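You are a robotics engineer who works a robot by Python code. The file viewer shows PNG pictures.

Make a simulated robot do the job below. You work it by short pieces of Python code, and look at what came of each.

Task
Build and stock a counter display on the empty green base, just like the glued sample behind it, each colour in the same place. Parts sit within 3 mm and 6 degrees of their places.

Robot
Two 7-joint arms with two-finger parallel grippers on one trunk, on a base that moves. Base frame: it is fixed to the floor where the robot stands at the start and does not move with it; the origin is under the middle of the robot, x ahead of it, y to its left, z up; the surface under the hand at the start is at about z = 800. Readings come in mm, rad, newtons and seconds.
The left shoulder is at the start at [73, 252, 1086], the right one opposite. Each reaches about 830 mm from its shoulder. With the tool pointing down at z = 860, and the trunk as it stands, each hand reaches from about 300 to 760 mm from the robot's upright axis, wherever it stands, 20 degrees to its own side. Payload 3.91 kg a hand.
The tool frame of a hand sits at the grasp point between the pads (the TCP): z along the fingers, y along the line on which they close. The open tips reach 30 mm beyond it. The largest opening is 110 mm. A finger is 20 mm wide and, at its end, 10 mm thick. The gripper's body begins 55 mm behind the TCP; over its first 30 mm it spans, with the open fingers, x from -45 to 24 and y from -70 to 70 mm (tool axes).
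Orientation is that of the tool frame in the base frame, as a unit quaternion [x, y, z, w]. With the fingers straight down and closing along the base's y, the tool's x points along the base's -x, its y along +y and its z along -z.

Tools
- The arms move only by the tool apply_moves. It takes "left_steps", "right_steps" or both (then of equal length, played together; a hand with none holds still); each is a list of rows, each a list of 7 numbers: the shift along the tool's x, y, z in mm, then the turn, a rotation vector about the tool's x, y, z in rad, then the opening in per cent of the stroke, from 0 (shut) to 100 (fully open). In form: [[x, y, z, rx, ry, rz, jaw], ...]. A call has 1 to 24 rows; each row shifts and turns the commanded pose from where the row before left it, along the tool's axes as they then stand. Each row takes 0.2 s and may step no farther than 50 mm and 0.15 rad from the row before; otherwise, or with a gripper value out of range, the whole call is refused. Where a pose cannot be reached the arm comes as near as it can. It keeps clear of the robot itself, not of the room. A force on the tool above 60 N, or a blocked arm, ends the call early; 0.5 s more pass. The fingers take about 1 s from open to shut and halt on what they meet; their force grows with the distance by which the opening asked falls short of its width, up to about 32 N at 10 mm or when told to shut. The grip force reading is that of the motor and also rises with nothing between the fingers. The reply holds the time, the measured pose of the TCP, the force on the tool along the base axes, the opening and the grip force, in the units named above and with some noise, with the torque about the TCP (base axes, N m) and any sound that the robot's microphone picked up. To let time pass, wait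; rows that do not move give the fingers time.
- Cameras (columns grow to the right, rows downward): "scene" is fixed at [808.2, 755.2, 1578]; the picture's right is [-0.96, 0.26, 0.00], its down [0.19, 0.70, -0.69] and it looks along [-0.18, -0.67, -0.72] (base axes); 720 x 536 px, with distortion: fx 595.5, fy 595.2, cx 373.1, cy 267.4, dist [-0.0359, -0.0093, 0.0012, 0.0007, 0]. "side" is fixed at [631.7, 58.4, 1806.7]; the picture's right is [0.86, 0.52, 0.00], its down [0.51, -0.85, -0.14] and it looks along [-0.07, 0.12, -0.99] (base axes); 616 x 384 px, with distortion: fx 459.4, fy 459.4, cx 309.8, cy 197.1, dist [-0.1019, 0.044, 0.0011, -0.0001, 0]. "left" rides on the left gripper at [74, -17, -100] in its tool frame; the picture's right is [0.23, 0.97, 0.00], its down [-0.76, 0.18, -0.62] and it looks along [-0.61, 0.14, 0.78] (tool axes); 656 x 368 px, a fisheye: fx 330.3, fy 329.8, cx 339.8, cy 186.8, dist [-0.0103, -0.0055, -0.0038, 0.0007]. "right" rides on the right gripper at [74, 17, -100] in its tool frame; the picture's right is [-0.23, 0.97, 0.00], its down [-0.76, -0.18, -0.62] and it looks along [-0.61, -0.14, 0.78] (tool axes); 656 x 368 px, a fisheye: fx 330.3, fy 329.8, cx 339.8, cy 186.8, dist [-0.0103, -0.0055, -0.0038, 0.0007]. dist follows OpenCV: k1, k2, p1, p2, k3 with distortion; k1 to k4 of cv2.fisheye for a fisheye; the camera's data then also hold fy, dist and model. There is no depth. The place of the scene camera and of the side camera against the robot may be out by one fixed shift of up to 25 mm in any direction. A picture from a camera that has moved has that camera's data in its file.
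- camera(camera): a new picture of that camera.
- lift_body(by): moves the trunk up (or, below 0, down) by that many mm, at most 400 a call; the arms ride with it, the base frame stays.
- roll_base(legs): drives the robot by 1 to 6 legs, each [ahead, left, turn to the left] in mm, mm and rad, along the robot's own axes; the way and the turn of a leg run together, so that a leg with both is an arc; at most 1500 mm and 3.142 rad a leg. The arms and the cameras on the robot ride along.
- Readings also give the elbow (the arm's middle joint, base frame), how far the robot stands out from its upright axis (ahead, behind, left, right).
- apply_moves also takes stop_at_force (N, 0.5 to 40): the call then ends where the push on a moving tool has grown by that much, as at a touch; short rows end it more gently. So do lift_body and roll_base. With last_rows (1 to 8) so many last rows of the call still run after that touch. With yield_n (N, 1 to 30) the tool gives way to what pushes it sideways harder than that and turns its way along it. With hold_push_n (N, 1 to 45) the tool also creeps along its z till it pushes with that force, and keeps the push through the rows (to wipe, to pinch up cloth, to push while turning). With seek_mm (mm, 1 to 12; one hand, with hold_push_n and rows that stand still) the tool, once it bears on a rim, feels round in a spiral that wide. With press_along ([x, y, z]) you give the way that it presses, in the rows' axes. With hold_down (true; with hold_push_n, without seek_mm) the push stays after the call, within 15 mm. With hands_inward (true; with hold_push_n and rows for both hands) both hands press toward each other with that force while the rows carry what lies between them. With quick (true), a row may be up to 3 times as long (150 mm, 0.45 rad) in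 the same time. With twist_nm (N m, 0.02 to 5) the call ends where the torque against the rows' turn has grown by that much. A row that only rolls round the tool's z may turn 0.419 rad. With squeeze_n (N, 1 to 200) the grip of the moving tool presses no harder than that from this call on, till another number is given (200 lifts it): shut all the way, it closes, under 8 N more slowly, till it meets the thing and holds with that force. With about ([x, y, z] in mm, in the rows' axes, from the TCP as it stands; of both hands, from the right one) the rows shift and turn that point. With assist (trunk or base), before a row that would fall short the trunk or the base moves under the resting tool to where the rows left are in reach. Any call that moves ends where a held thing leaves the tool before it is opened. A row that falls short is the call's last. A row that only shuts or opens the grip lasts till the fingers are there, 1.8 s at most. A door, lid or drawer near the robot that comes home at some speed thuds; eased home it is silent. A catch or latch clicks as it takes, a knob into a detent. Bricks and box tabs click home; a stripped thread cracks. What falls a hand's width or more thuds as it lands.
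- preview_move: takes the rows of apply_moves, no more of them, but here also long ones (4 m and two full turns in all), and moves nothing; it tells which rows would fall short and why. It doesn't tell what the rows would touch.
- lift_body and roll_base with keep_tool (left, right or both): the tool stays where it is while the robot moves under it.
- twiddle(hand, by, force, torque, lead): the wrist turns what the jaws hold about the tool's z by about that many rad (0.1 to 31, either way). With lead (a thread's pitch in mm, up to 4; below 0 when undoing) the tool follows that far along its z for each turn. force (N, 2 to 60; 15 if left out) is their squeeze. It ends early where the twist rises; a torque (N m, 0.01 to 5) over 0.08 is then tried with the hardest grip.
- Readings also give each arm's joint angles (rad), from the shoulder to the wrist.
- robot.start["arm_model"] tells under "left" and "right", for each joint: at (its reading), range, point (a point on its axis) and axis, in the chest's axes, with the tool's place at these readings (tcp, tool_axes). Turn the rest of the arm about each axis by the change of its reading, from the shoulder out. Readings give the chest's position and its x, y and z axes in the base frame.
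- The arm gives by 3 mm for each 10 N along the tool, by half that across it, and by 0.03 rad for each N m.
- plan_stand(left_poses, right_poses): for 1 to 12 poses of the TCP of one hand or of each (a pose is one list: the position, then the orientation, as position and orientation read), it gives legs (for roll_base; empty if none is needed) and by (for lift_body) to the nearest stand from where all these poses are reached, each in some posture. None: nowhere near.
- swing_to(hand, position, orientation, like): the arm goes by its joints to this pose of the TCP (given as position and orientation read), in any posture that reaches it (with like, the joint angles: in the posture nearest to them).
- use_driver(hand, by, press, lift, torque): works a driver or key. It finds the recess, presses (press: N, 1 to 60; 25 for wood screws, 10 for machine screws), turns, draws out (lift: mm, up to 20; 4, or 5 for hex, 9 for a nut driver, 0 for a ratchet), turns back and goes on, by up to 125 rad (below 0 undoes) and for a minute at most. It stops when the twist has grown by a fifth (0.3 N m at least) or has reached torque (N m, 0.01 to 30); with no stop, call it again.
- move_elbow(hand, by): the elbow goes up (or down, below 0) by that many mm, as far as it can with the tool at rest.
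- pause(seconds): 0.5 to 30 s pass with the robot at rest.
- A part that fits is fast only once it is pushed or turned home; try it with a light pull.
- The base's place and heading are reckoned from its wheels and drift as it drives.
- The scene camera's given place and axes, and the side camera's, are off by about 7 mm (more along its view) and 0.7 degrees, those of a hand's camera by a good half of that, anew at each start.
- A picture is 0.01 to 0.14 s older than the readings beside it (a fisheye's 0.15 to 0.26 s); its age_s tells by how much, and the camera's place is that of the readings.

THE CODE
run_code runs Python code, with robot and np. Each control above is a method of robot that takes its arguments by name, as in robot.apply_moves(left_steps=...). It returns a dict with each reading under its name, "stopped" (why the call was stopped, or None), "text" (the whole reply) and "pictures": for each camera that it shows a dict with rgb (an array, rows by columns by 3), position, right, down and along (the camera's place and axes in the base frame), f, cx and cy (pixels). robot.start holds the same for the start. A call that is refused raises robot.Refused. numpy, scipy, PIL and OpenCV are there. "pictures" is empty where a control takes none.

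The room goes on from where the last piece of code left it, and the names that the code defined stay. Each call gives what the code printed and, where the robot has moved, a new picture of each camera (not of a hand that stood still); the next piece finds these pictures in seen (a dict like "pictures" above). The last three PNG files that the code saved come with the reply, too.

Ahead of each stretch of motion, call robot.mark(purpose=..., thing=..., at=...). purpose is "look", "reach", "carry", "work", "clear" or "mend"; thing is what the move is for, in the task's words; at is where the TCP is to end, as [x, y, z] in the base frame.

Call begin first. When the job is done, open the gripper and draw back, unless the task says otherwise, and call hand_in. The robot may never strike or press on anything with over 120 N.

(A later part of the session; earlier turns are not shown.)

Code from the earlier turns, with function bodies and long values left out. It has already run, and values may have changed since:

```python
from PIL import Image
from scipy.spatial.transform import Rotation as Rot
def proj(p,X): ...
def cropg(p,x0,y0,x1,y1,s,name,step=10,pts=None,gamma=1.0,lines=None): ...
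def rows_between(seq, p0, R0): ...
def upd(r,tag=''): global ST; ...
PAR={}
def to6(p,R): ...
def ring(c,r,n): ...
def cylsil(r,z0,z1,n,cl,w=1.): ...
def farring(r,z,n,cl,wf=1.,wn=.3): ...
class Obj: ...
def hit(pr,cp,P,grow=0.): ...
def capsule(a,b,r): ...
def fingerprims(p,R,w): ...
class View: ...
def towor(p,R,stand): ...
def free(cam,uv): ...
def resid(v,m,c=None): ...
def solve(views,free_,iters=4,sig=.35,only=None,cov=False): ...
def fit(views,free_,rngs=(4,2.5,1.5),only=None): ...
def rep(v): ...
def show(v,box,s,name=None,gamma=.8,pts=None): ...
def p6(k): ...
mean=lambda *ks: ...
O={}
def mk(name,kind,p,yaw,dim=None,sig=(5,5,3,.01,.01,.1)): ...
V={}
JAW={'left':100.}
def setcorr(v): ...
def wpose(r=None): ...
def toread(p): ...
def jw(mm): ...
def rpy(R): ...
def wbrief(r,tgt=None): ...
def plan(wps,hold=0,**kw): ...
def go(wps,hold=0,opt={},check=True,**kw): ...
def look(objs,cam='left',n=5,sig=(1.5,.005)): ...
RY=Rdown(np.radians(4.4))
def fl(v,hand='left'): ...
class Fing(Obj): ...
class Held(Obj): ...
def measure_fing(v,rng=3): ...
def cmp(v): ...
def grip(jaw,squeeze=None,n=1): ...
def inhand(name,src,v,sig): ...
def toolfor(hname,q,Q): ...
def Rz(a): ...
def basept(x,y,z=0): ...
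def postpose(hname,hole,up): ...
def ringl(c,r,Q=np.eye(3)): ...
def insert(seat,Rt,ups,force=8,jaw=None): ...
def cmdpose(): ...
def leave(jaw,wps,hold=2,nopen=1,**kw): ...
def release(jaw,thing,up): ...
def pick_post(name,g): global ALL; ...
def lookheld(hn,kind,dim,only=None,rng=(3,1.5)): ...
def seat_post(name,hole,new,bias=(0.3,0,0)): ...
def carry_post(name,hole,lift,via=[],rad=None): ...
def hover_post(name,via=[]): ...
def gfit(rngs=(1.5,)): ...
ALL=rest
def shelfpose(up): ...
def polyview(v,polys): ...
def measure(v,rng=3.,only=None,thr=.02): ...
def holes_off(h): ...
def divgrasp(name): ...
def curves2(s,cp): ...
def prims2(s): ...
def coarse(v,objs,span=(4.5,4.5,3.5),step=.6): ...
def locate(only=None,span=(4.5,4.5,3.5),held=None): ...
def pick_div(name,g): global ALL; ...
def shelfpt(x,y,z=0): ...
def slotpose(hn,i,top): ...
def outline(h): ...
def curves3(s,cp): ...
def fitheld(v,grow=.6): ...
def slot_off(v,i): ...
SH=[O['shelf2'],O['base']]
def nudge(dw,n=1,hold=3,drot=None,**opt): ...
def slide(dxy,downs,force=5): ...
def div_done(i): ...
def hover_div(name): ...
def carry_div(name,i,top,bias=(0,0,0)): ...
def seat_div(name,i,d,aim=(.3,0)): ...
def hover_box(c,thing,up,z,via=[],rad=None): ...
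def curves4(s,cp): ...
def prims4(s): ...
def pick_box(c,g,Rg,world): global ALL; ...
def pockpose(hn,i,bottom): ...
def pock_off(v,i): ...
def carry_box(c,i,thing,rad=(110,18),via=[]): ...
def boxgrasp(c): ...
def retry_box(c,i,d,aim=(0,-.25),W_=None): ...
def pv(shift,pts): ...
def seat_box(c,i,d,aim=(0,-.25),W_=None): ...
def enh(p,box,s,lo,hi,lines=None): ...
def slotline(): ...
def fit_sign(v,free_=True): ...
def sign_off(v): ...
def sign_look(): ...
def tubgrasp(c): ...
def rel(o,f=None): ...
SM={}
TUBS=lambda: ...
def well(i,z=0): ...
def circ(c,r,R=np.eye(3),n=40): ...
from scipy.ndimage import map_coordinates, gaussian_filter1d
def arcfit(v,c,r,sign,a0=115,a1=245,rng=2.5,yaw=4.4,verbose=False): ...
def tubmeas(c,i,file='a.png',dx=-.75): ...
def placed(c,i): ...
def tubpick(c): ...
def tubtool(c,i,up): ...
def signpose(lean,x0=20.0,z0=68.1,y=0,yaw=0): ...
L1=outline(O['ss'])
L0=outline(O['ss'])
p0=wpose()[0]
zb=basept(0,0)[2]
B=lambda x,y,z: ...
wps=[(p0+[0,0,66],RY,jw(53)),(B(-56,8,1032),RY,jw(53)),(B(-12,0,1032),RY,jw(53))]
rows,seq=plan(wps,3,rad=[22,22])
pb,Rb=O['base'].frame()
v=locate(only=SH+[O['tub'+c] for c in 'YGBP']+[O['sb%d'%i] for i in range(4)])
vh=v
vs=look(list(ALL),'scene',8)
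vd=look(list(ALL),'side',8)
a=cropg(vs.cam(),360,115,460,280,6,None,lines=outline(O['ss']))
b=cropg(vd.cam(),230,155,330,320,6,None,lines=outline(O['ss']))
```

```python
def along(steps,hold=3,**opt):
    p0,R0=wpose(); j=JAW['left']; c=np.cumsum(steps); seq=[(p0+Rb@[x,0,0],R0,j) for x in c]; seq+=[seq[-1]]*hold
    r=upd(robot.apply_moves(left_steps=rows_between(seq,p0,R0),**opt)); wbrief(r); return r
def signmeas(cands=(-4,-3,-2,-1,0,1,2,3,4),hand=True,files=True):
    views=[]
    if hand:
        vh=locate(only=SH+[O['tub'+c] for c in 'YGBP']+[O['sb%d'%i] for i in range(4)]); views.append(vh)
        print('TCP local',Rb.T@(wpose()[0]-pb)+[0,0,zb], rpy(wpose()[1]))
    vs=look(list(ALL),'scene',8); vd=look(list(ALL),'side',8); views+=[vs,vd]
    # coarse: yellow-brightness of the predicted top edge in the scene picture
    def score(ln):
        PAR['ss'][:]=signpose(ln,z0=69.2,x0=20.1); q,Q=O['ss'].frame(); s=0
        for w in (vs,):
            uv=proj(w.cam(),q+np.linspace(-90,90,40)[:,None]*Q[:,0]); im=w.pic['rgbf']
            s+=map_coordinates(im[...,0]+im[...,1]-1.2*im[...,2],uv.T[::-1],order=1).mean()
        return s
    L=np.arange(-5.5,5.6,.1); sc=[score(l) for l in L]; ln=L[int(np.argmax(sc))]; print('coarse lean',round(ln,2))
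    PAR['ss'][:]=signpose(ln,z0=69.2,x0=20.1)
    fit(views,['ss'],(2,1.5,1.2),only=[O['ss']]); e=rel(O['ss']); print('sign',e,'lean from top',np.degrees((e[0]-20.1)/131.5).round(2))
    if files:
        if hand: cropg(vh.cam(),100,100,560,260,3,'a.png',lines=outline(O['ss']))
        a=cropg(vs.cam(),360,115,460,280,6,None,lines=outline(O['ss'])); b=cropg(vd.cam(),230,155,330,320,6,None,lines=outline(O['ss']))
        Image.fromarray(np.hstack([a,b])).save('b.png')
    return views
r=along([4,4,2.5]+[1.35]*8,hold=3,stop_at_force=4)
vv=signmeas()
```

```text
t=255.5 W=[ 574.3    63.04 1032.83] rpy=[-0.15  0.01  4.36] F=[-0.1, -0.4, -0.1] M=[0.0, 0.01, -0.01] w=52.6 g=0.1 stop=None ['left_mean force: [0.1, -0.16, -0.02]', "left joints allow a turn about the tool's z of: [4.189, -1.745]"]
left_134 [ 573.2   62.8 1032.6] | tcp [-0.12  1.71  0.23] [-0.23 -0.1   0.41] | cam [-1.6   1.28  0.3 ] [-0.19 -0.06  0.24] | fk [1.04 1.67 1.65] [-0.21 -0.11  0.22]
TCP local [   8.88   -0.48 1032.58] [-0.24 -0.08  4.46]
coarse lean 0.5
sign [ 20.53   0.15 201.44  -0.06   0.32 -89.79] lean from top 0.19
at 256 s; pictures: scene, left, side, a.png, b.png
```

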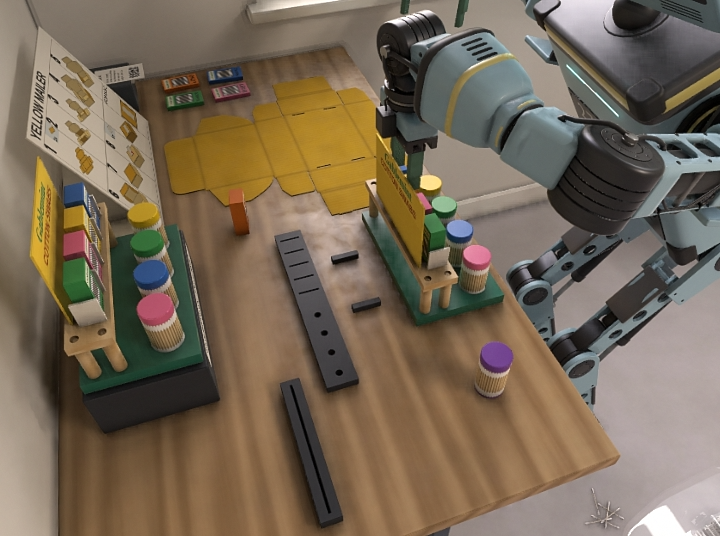

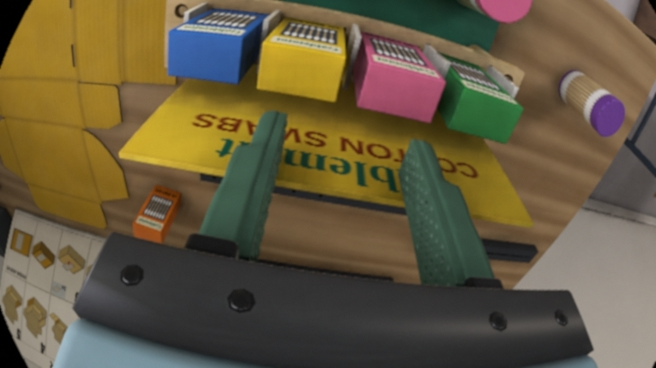

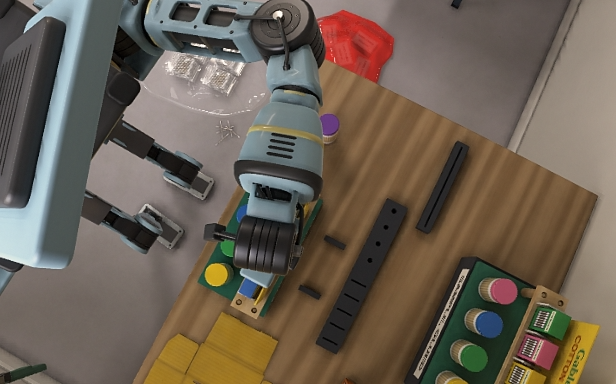

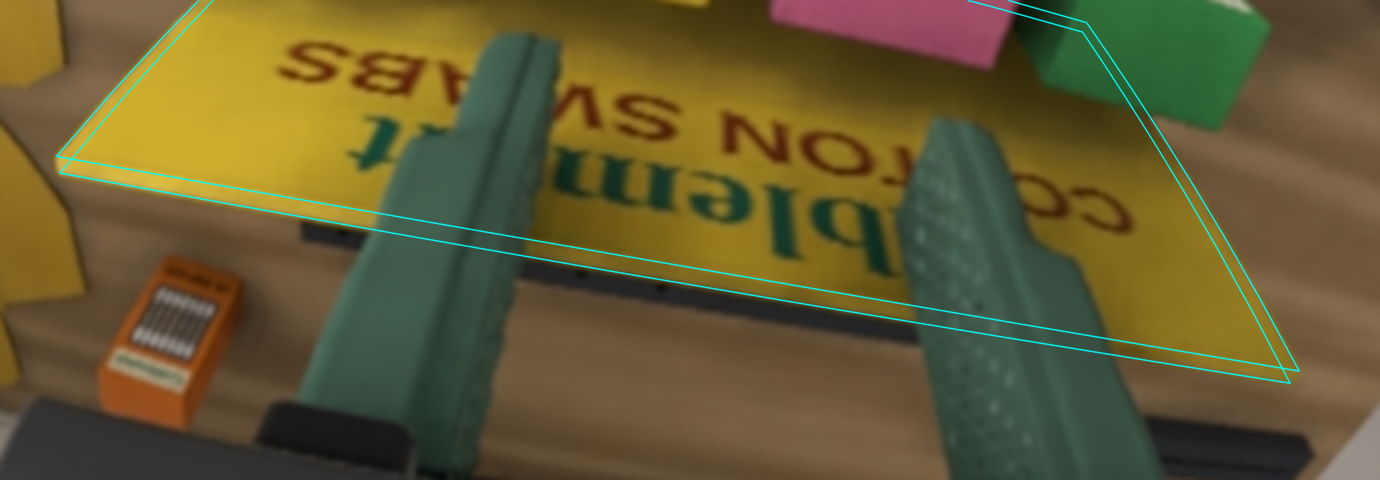

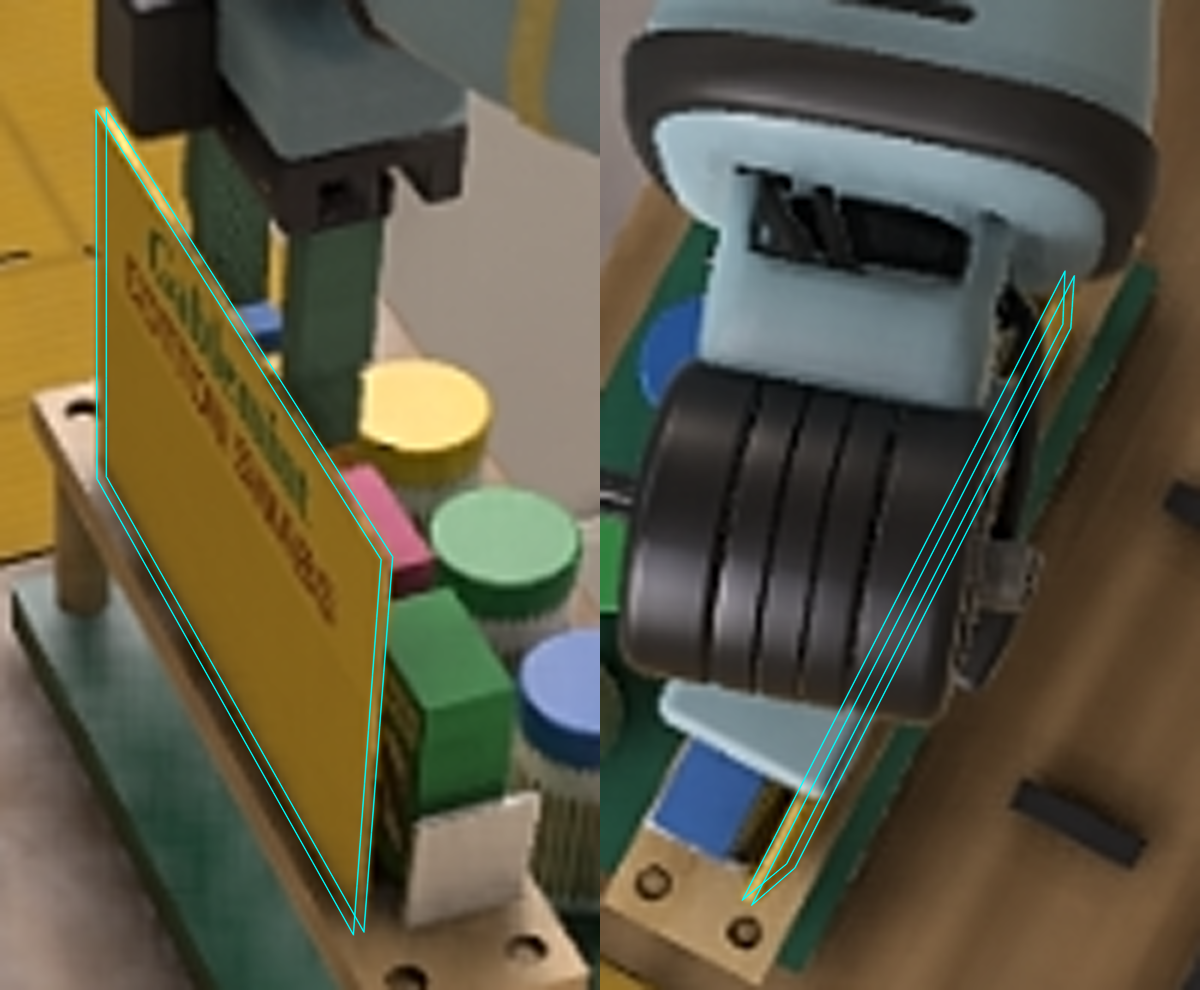

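```python
vh,vs,vd=vv
for k in SM: print(k,SM[k].name,SM[k].kind,SM[k].dim,rel(SM[k],SM['base']).round(2))
print(PAR['D'+SM['sign'].dim], rel(O['shelf2']))
so=list(SM.values())
vs2=look(so,'scene',12); vd2=look(so,'side',12)
fit([vs2,vd2],[SM['sign'].name],(2,1.5,1.2),only=[SM['sign']]); print('sample sign',rel(SM['sign'],SM['base']),rel(SM['sign'],SM['shelf']))
bak=PAR['ss'].copy()
fit([vs],['ss'],(2,1.5,1.2),only=[O['ss']]); print('ours, scene only',rel(O['ss']),rel(O['ss'],O['shelf2']))
PAR['ss'][:]=bak
fit([vh],['ss'],(2,1.5,1.2),only=[O['ss']]); print('ours, hand only',rel(O['ss']),rel(O['ss'],O['shelf2']))
PAR['ss'][:]=bak
a=cropg(vs2.cam(),15,145,115,345,5,None,lines=outline(SM['sign'])); b=cropg(vd2.cam(),516,284,616,384,10,None,lines=outline(SM['sign']))
Image.fromarray(np.hstack([a,b])).save('a.png')
```

```text
shelf Sshelf shelf shelf [ 1.45 -0.37 76.28  0.   -0.   -0.14]
base Sbase base base [ 0.  0.  0. -0. -0.  0.]
sign Ssign thin sg [ 20.9   -0.83 199.83   0.    -0.   -90.42]
b0 Sb0 bx bx [ -6.51 -80.11 145.59   0.    -0.    -0.18]
t0 St0 tub tub [-83.22 -98.55  71.55   0.    -0.    -4.78]
b1 Sb1 bx bx [ -6.64 -26.97 145.78   0.    -0.    -0.23]
t1 St1 tub tub [-82.35 -32.61  71.56   0.    -0.    -4.78]
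b2 Sb2 bx bx [ -6.25  26.16 145.84   0.    -0.     0.07]
t2 St2 tub tub [-81.88  33.35  71.5    0.    -0.    -4.78]
b3 Sb3 bx bx [ -5.73  79.19 145.99   0.    -0.    -0.07]
t3 St3 tub tub [-81.57  99.32  71.64   0.    -0.    -4.78]
[199.68   3.   131.3 ] [ 0.03  0.02 76.15  0.02 -0.    0.06]
sample sign [ 20.93  -0.82 199.89   0.     0.   -90.43] [ 19.49  -0.41 123.61   0.     0.   -90.28]
ours, scene only [ 20.36  -0.16 200.24  -0.04   0.19 -89.88] [ 20.33  -0.16 124.08  -0.06   0.19 -89.95]
ours, hand only [ 20.5    0.08 201.47  -0.04   0.36 -89.74] [ 20.48   0.08 125.32  -0.06   0.36 -89.8 ]
at 256 s; pictures: a.png
```

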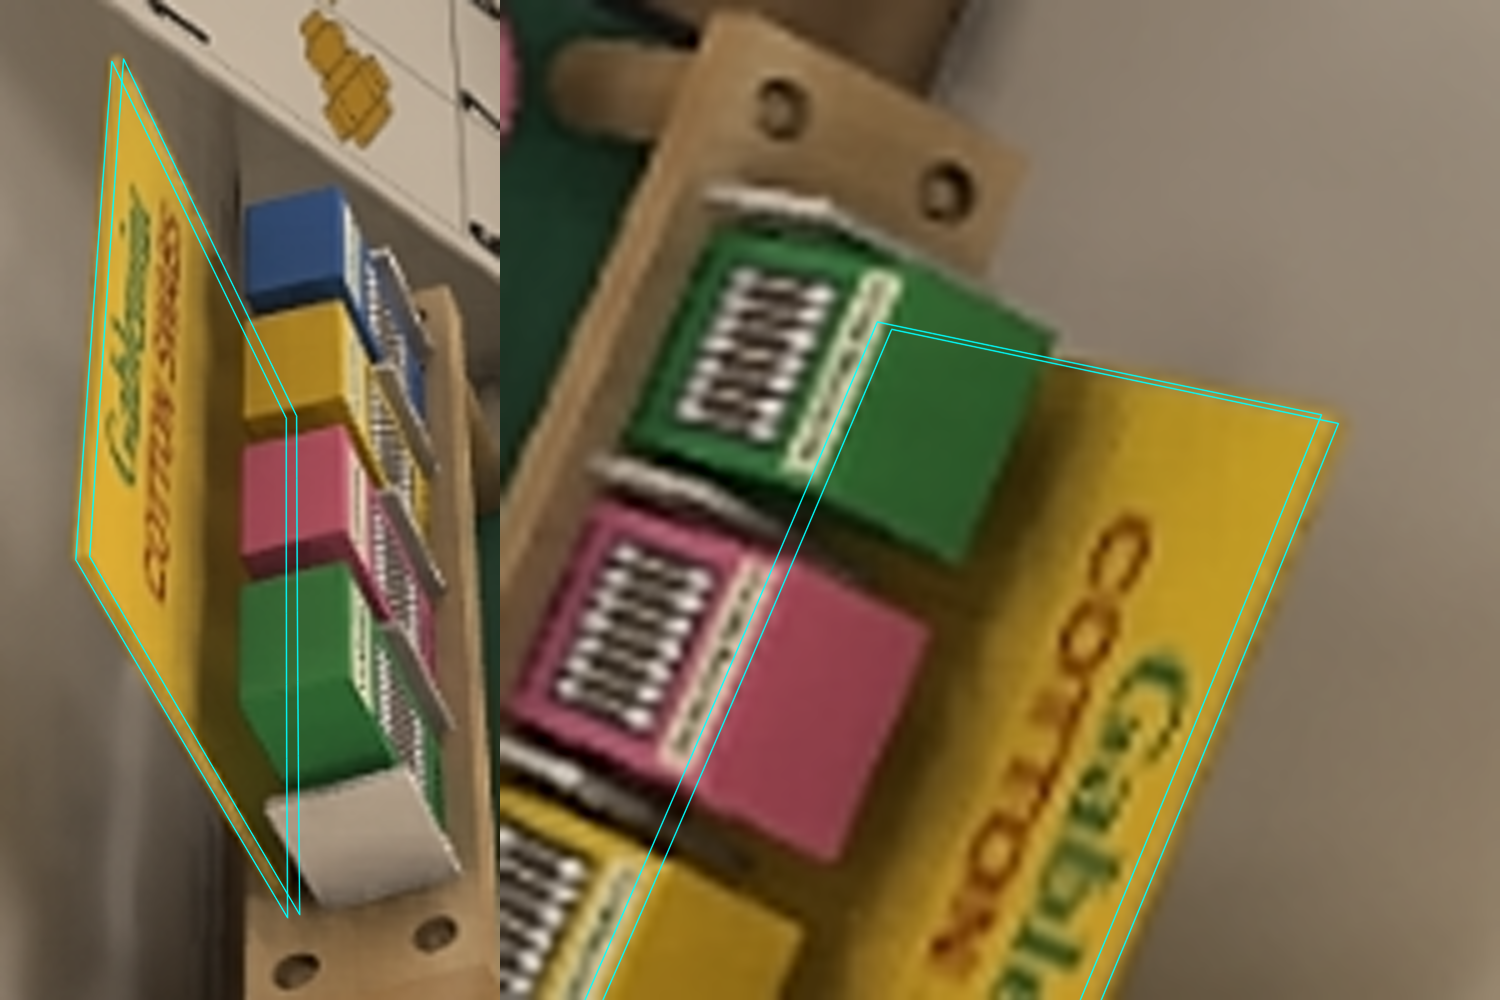

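```python
robot.mark(purpose='clear',thing='sign',at=toread(B(-50,0,1032)))
r=along([-1,-2,-5,-12,-18,-14,-7],hold=3)
r=upd(robot.pause(seconds=4))
vv=signmeas()
```

```text
t=257.6 W=[ 513.95   58.44 1032.98] rpy=[-0.35 -0.08  4.46] F=[0.3, -0.3, -0.3] M=[-0.01, 0.0, 0.01] w=52.6 g=0.1 stop=None ['left_mean force: [0.01, -0.17, -0.27]', "left joints allow a turn about the tool's z of: [4.538, -1.745]"]
left_139 [ 513.8   58.9 1032.5] | tcp [-0.3   2.18 -0.06] [-0.1  -0.09  0.24] | cam [-0.4   1.94  1.14] [-0.01 -0.06  0.16] | fk [ 0.52  1.84 -0.35] [-0.05  0.01  0.16]
TCP local [ -50.71    0.2  1032.49] [-0.11 -0.09  4.3 ]
coarse lean -4.7
sign [ 10.2    0.09 201.19  -0.34  -3.9  -89.97] lean from top -4.32
at 262 s; pictures: scene, left, side, a.png, b.png
```

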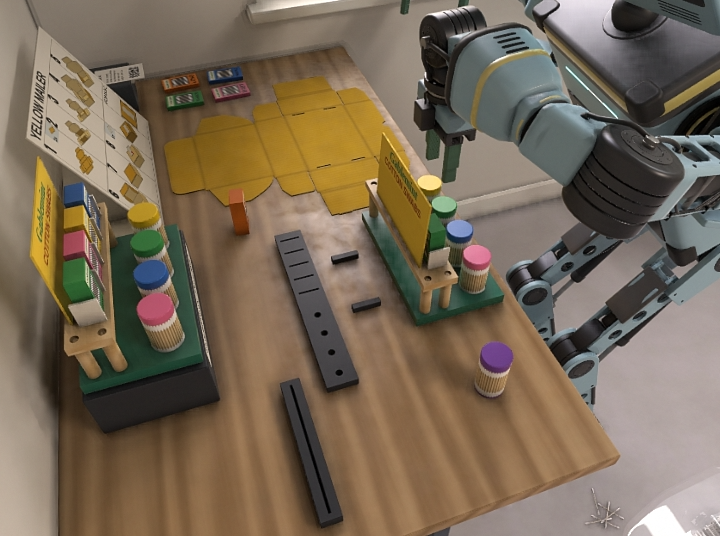

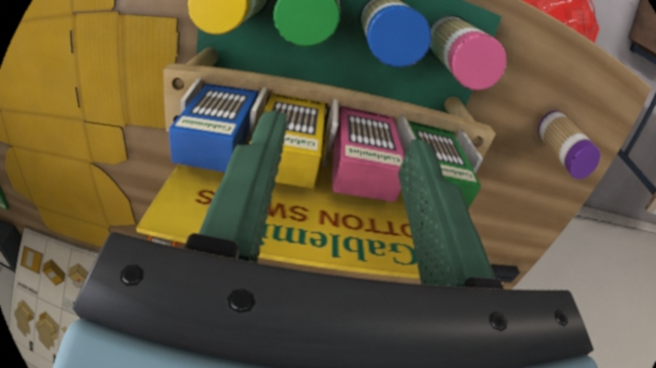

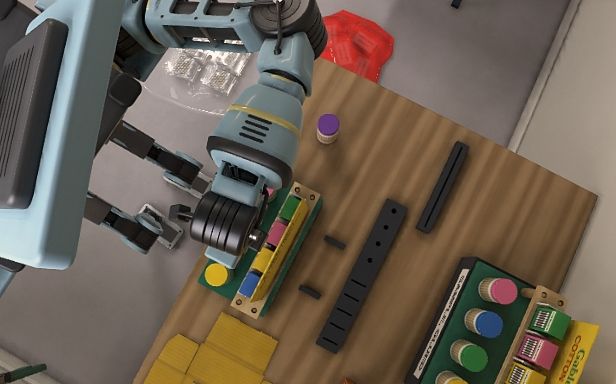

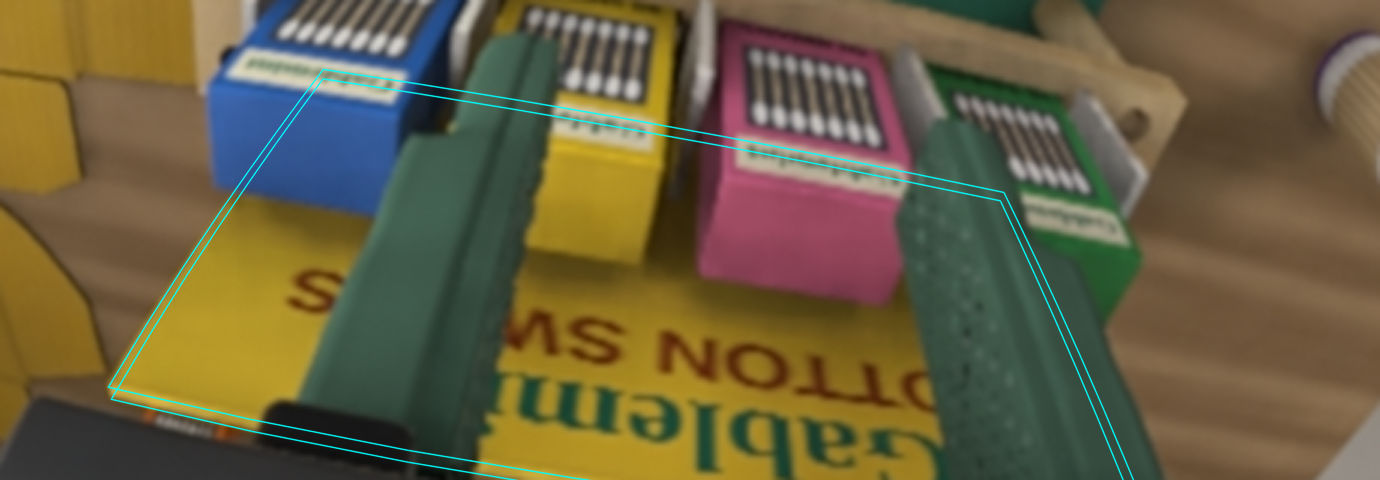

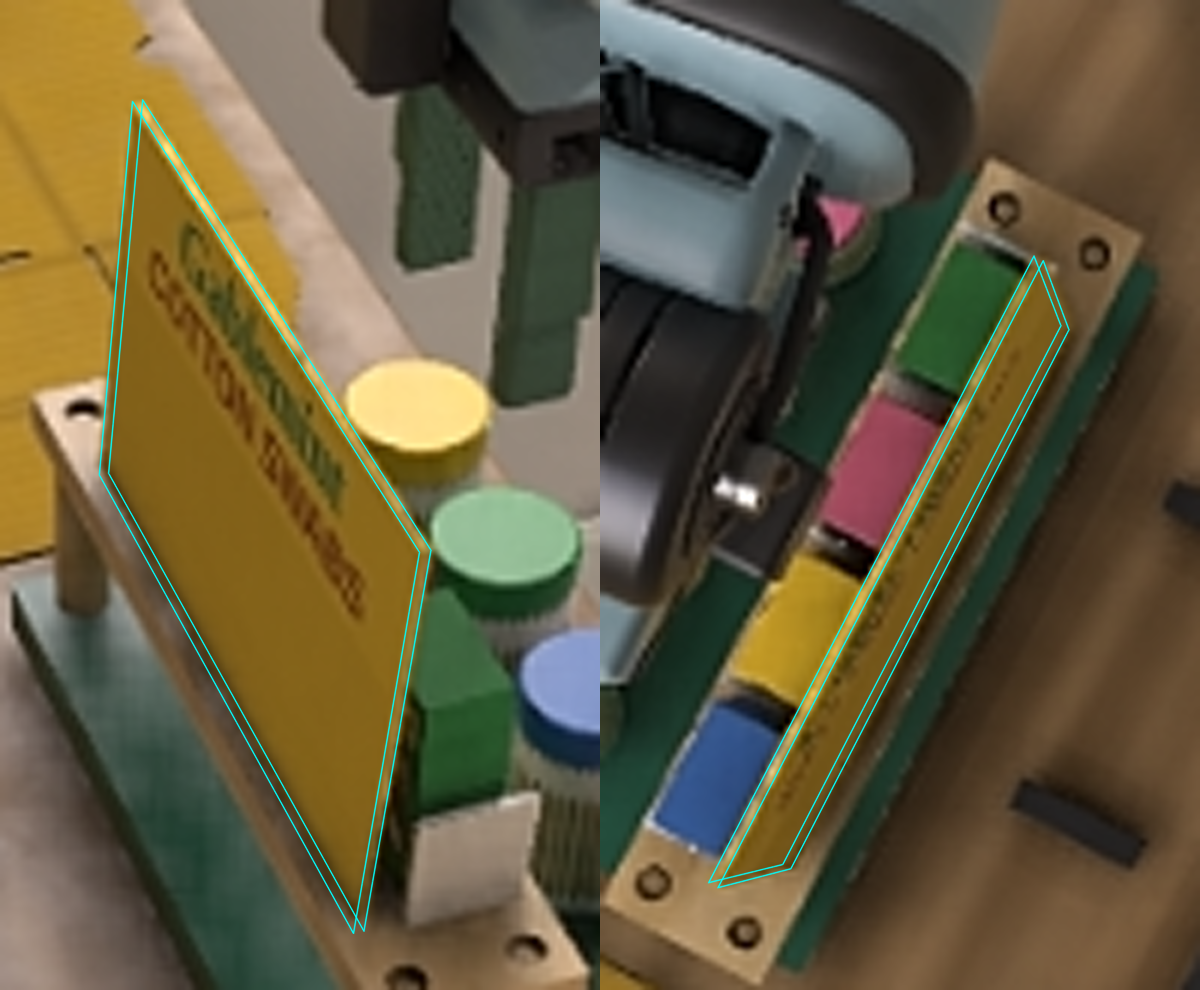

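```python
print('holder',PAR['holder'],PAR['D'+O['holder'].dim],O['holder'].kind)
print('sg in holder',rel(O['sg'],O['holder']), PAR['sg'])
print('rh',PAR['rh'],O['rh'].kind,PAR['D'+O['rh'].dim])
print('shelf dims',PAR['D'+O['shelf2'].dim])
vh=vv[0]
for i in range(5):
    k='sd%d'%i; bak=PAR[k].copy()
    fit([vh,V['left_131']],[k],(2,1.5,1.2),only=[O[k]]); print(k,rel(O[k]).round(2)); 
L=sum([outline(O['sd%d'%i]) for i in range(5)],[])
a=cropg(vh.cam(),150,50,510,220,4,None,lines=L); b=cropg(V['left_131'].cam(),160,10,520,180,4,None,lines=L)
Image.fromarray(np.vstack([a,b])).save('a.png')
a=cropg(vh.cam(),150,50,510,220,4,None); b=cropg(V['left_131'].cam(),160,10,520,180,4,None)
Image.fromarray(np.vstack([a,b])).save('b.png')
```

```text
holder [801.   372.14 817.04   0.     0.     0.07] [ 29.53 220.19  13.  ] block
sg in holder [  4.15  -0.18 119.61  -0.01   1.69 -89.98] [805.16 372.27 936.65  -0.     0.03  -1.5 ]
rh [738.74 207.   814.09  -0.    -0.     0.08] holes [ 5.73 40.  ]
shelf dims [ 58.01 276.05   5.61  -7.01  53.01  19.9   27.38  43.28]
sd0 [  -6.5  -105.63  116.08   -1.6     0.14    0.04]
sd1 [ -7.23 -53.46 116.1   -0.42   0.04   0.02]
sd2 [ -7.1   -0.11 116.04   0.03  -0.    -0.07]
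sd3 [ -6.96  53.57 116.09  -0.02  -0.    -0.03]
sd4 [ -7.81 106.4  115.99  -0.27   0.01  -0.02]
at 262 s; pictures: a.png, b.png
```

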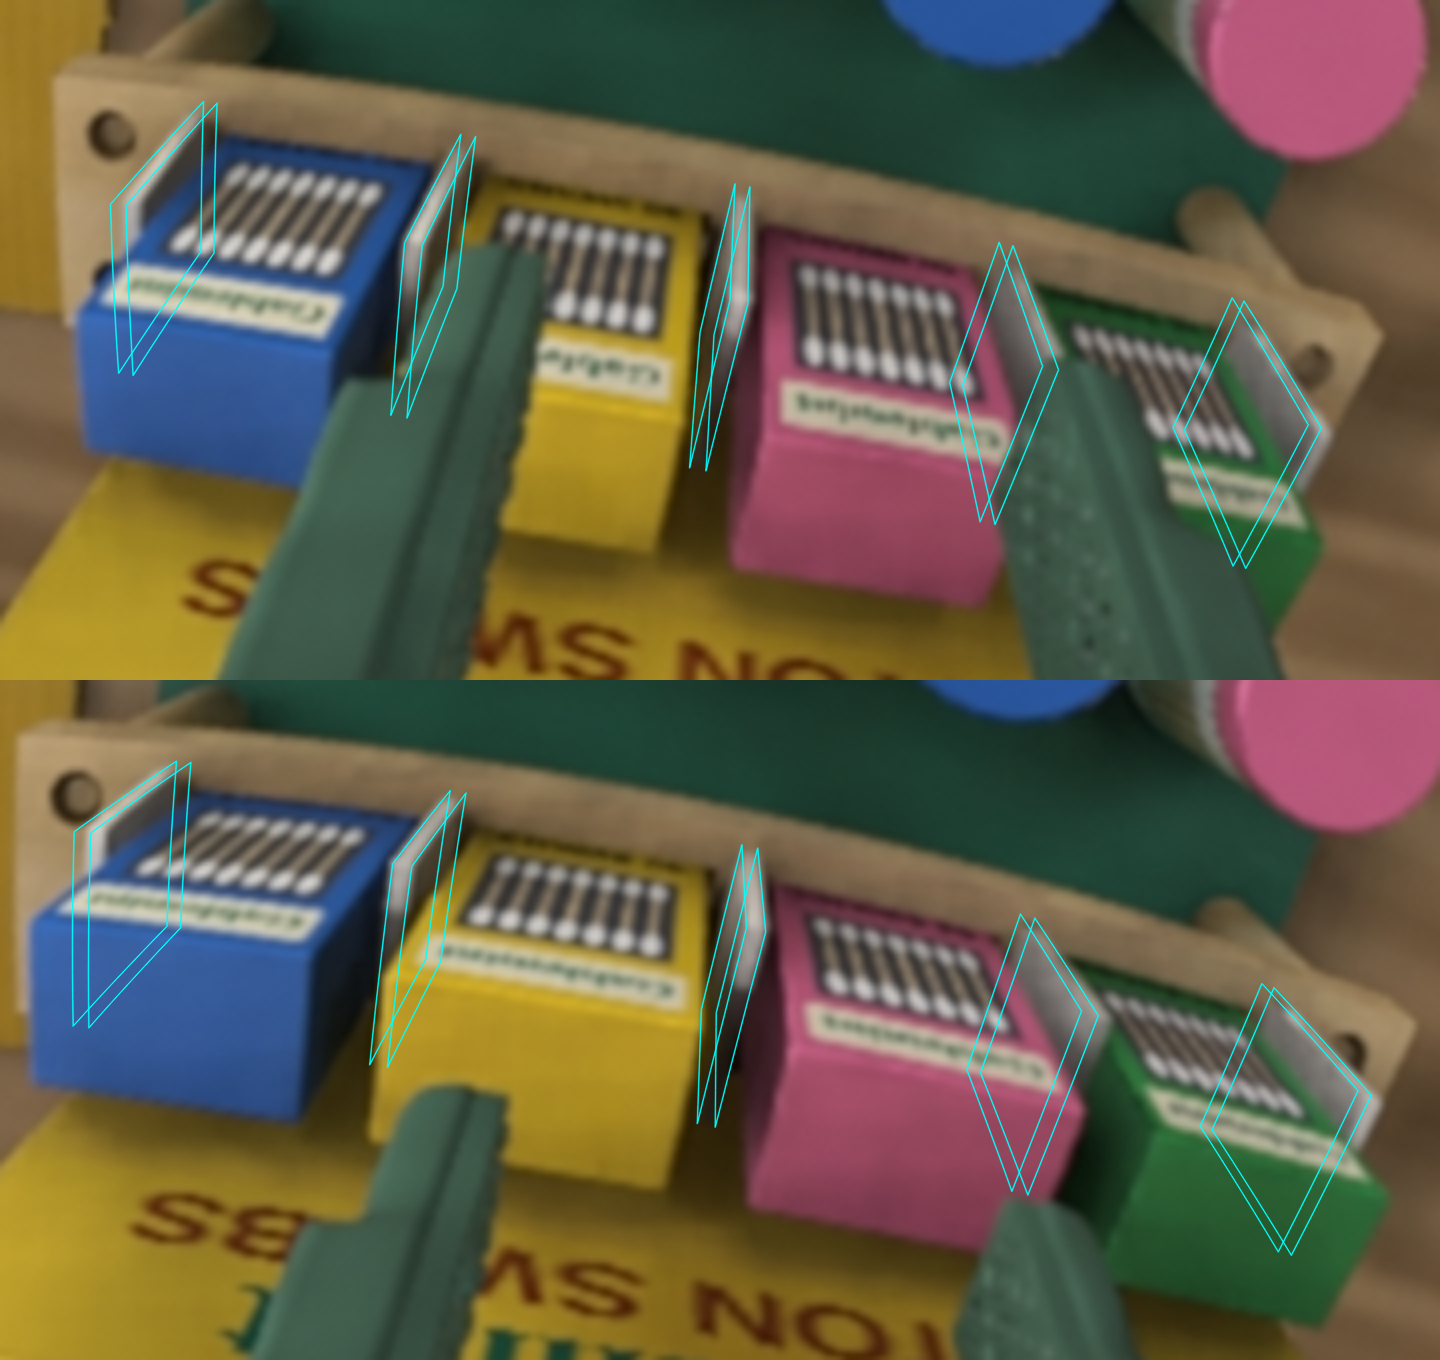

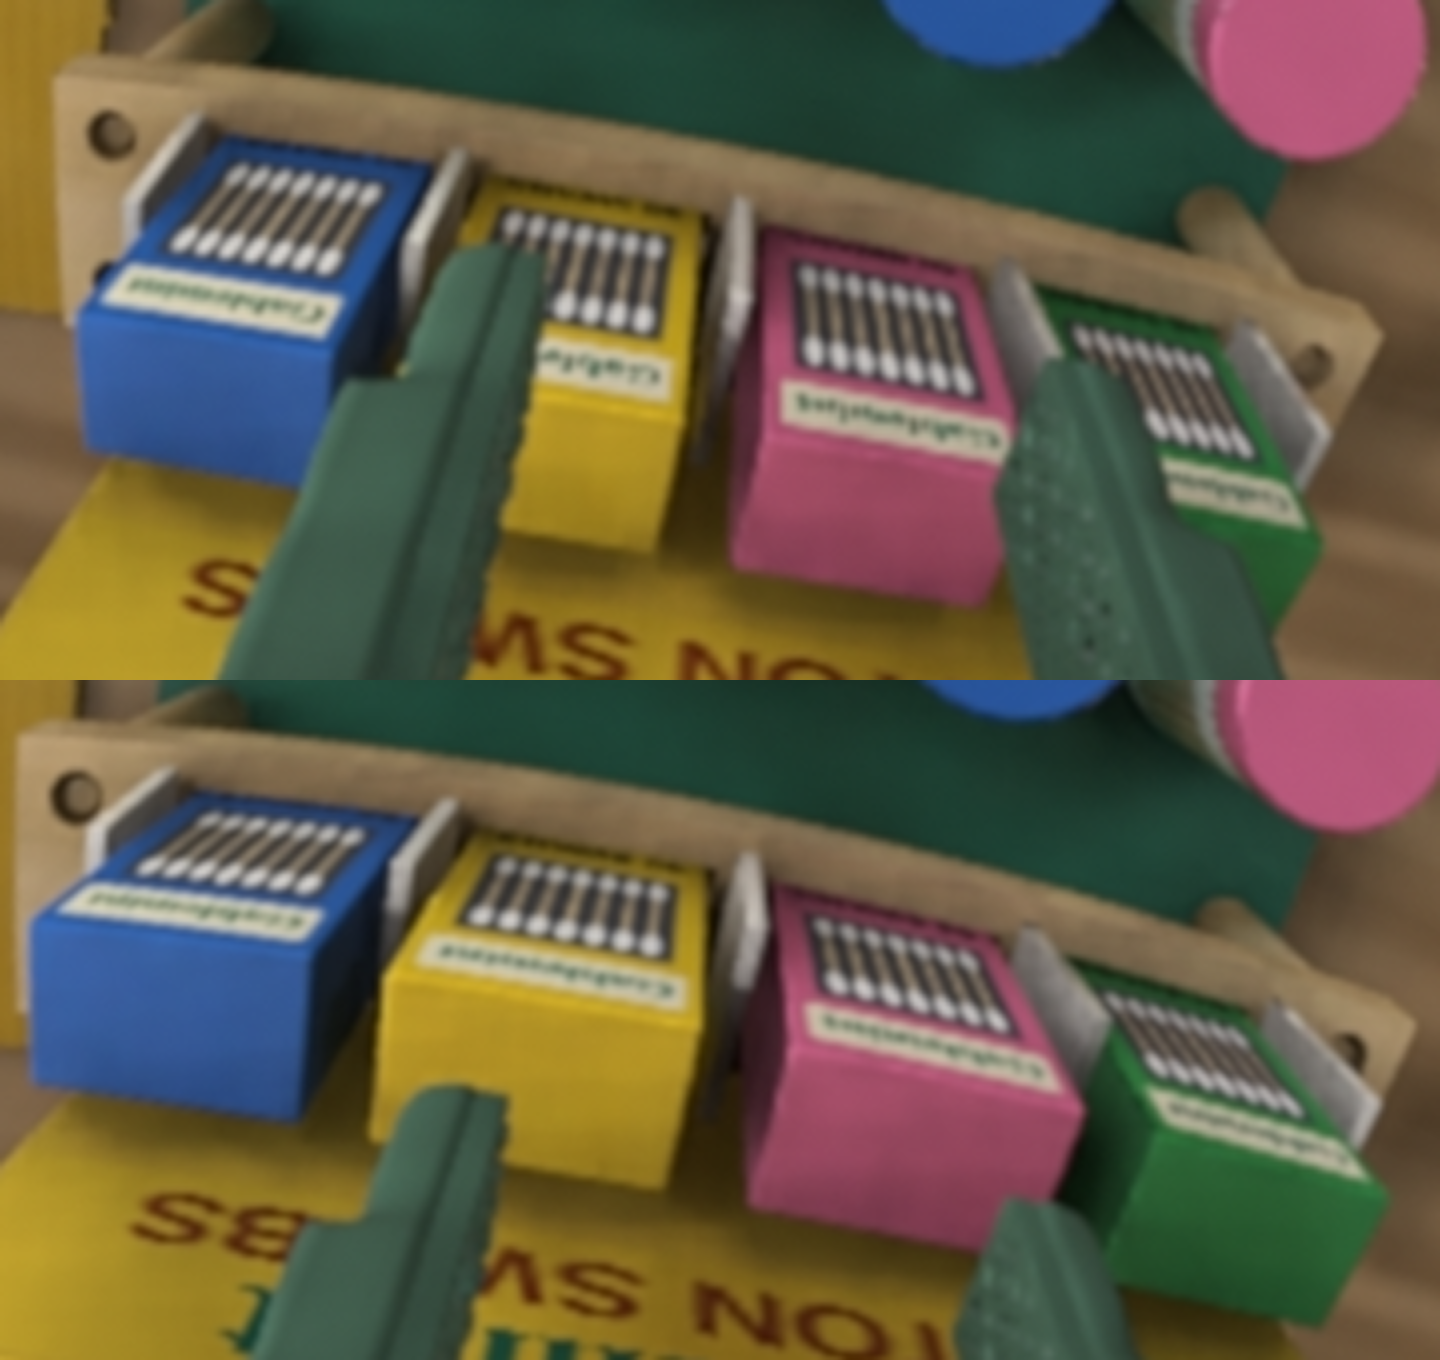

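```python
robot.mark(purpose='mend',thing='sign',at=toread(B(10.8,0,1032)))
x0=(Rb.T@(wpose()[0]-pb))[0]; D=10.6-x0; print(x0,D)
slow=[1.35]*9+[1.0,0.7]; rest=D-sum(slow)
r=along(list(np.array([8,15,13,7,3.])/46*rest),hold=0)
r=along(slow,hold=3,stop_at_force=4)
vv=signmeas()
r=upd(robot.pause(seconds=4))
vv=signmeas()
```

```text
-50.71067368429265 61.31067368429265
t=262.9 W=[ 561.86   63.95 1030.59] rpy=[-0.22 -0.08  4.3 ] F=[0.2, 0.2, 0.8] M=[0.04, -0.01, 0.0] w=52.6 g=0.0 stop=None ["left joints allow a turn about the tool's z of: [4.363, -1.745]"]
t=265.9 W=[ 573.75   64.88 1031.49] rpy=[-0.22 -0.08  4.3 ] F=[-0.4, -0.1, 0.2] M=[0.0, 0.01, -0.01] w=52.6 g=0.0 stop=None ['left_mean force: [0.08, 0.26, 0.1]', "left joints allow a turn about the tool's z of: [4.189, -1.745]"]
left_142 [ 574.1   63.7 1032.5] | tcp [0.01 0.98 0.94] [-0.16 -0.11  0.41] | cam [-1.01  2.87 -0.08] [-0.09 -0.05  0.22] | fk [ 0.56  1.16 -0.12] [-0.18 -0.03  0.23]
TCP local [   9.77    0.34 1032.48] [-0.28 -0.1   4.46]
coarse lean 0.7
sign [ 21.56   0.18 201.52  -0.03   0.78 -89.84] lean from top 0.64
left_145 [ 574.1   63.7 1032.5] | tcp [0.01 0.98 1.  ] [-0.15 -0.11  0.41] | cam [-1.03  2.87 -0.13] [-0.08 -0.04  0.22] | fk [ 0.38  0.75 -0.12] [-0.16 -0.03  0.18]
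TCP local [   9.77    0.34 1032.55] [-0.28 -0.1   4.46]
coarse lean 0.7
sign [ 21.64   0.14 201.43  -0.03   0.84 -89.82] lean from top 0.67
at 270 s; pictures: scene, left, side, a.png, b.png
```

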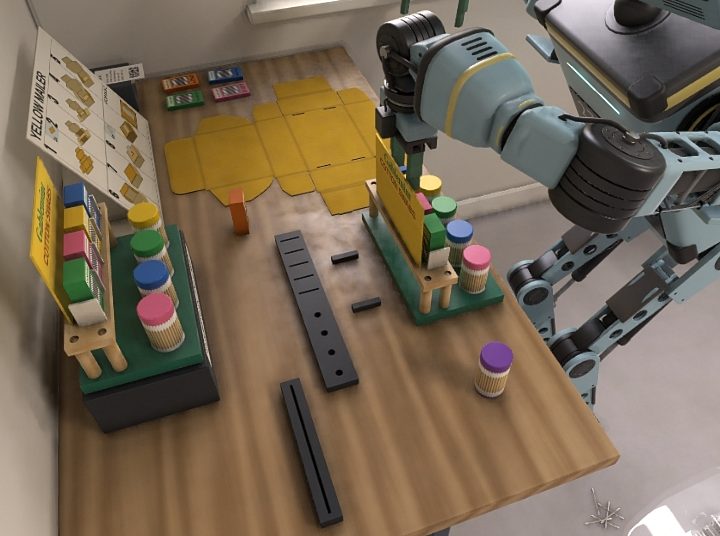

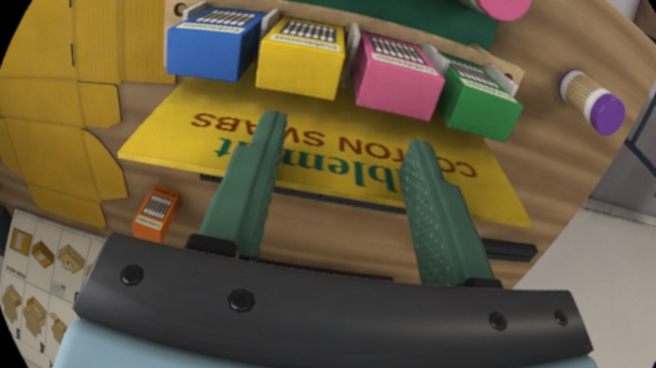

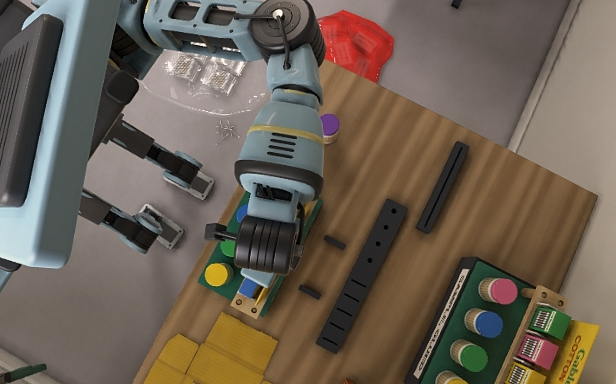

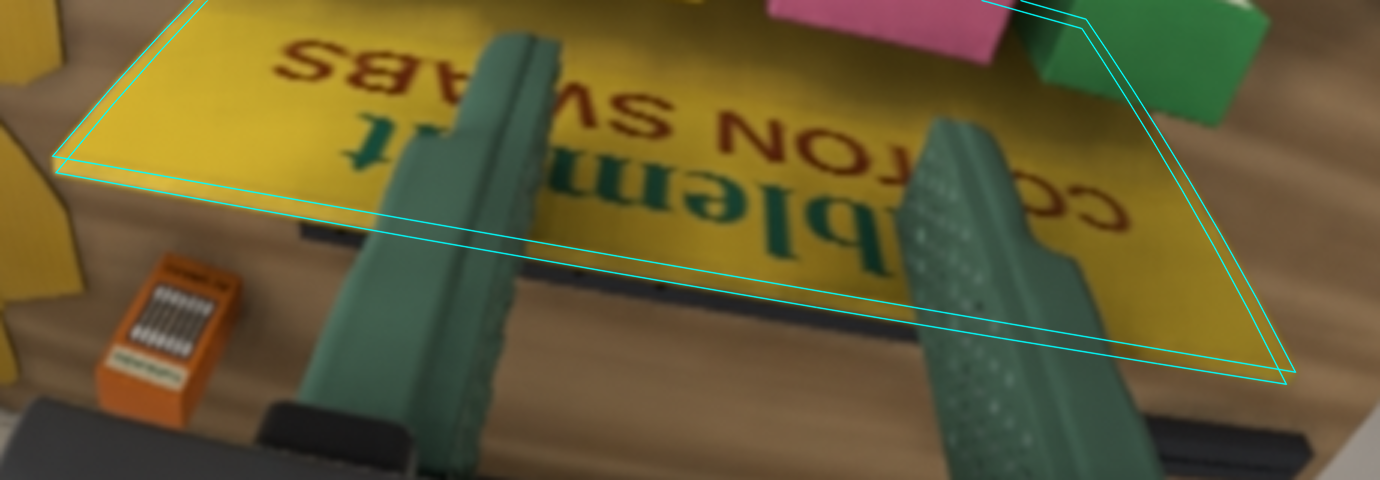

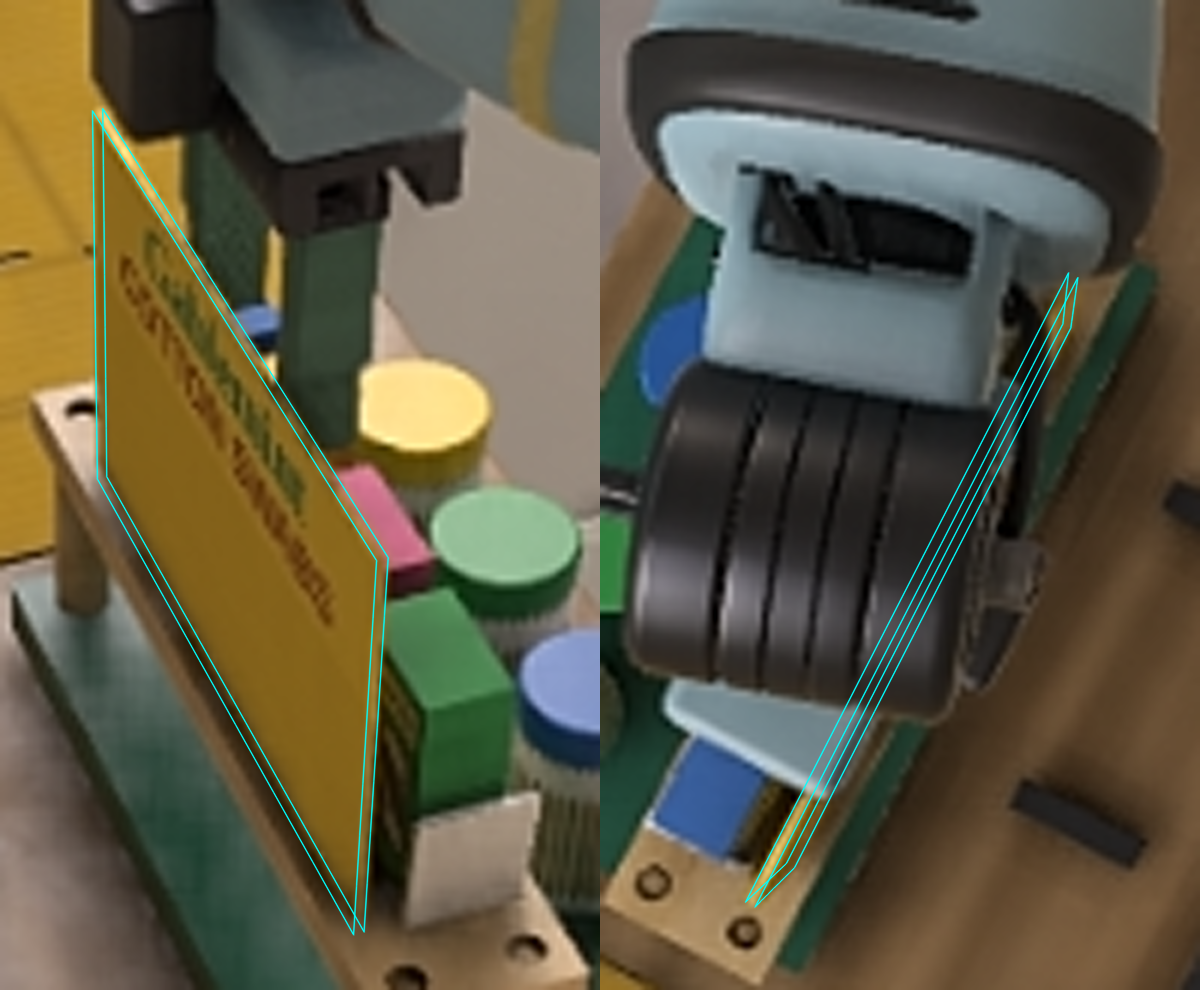

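```python
r=along([0.45,0.45,0.4],hold=3,stop_at_force=4)
vv=signmeas(files=False)
r=upd(robot.pause(seconds=2))
vv=signmeas()
```

```text
t=271.3 W=[ 574.36   62.89 1034.05] rpy=[-0.16 -0.1   4.46] F=[0.0, 0.3, -0.6] M=[0.03, -0.02, 0.01] w=52.6 g=0.1 stop=None ['left_mean force: [0.22, 0.19, 0.1]', "left joints allow a turn about the tool's z of: [4.189, -1.745]"]
left_148 [ 575.    63.3 1032.5] | tcp [ 0.64  1.41 -0.53] [-0.22 -0.12  0.41] | cam [-0.45  0.94 -0.19] [-0.15 -0.12  0.25] | fk [0.82 1.21 0.68] [-0.16 -0.04  0.34]
TCP local [  10.67   -0.1  1032.52] [-0.23 -0.1   4.47]
coarse lean 1.3
sign [ 22.89   0.06 201.4    0.02   1.45 -89.81] lean from top 1.21
left_151 [ 575.    63.4 1032.5] | tcp [ 0.58  1.5  -0.5 ] [-0.15 -0.11  0.41] | cam [-0.43  1.02 -0.27] [-0.19 -0.12  0.25] | fk [0.86 1.3  0.71] [-0.2  -0.04  0.35]
TCP local [  10.72   -0.02 1032.55] [-0.27 -0.1   4.47]
coarse lean 1.3
sign [ 22.95   0.06 201.39   0.02   1.49 -89.8 ] lean from top 1.24
at 273 s; pictures: scene, side, a.png, b.png
```

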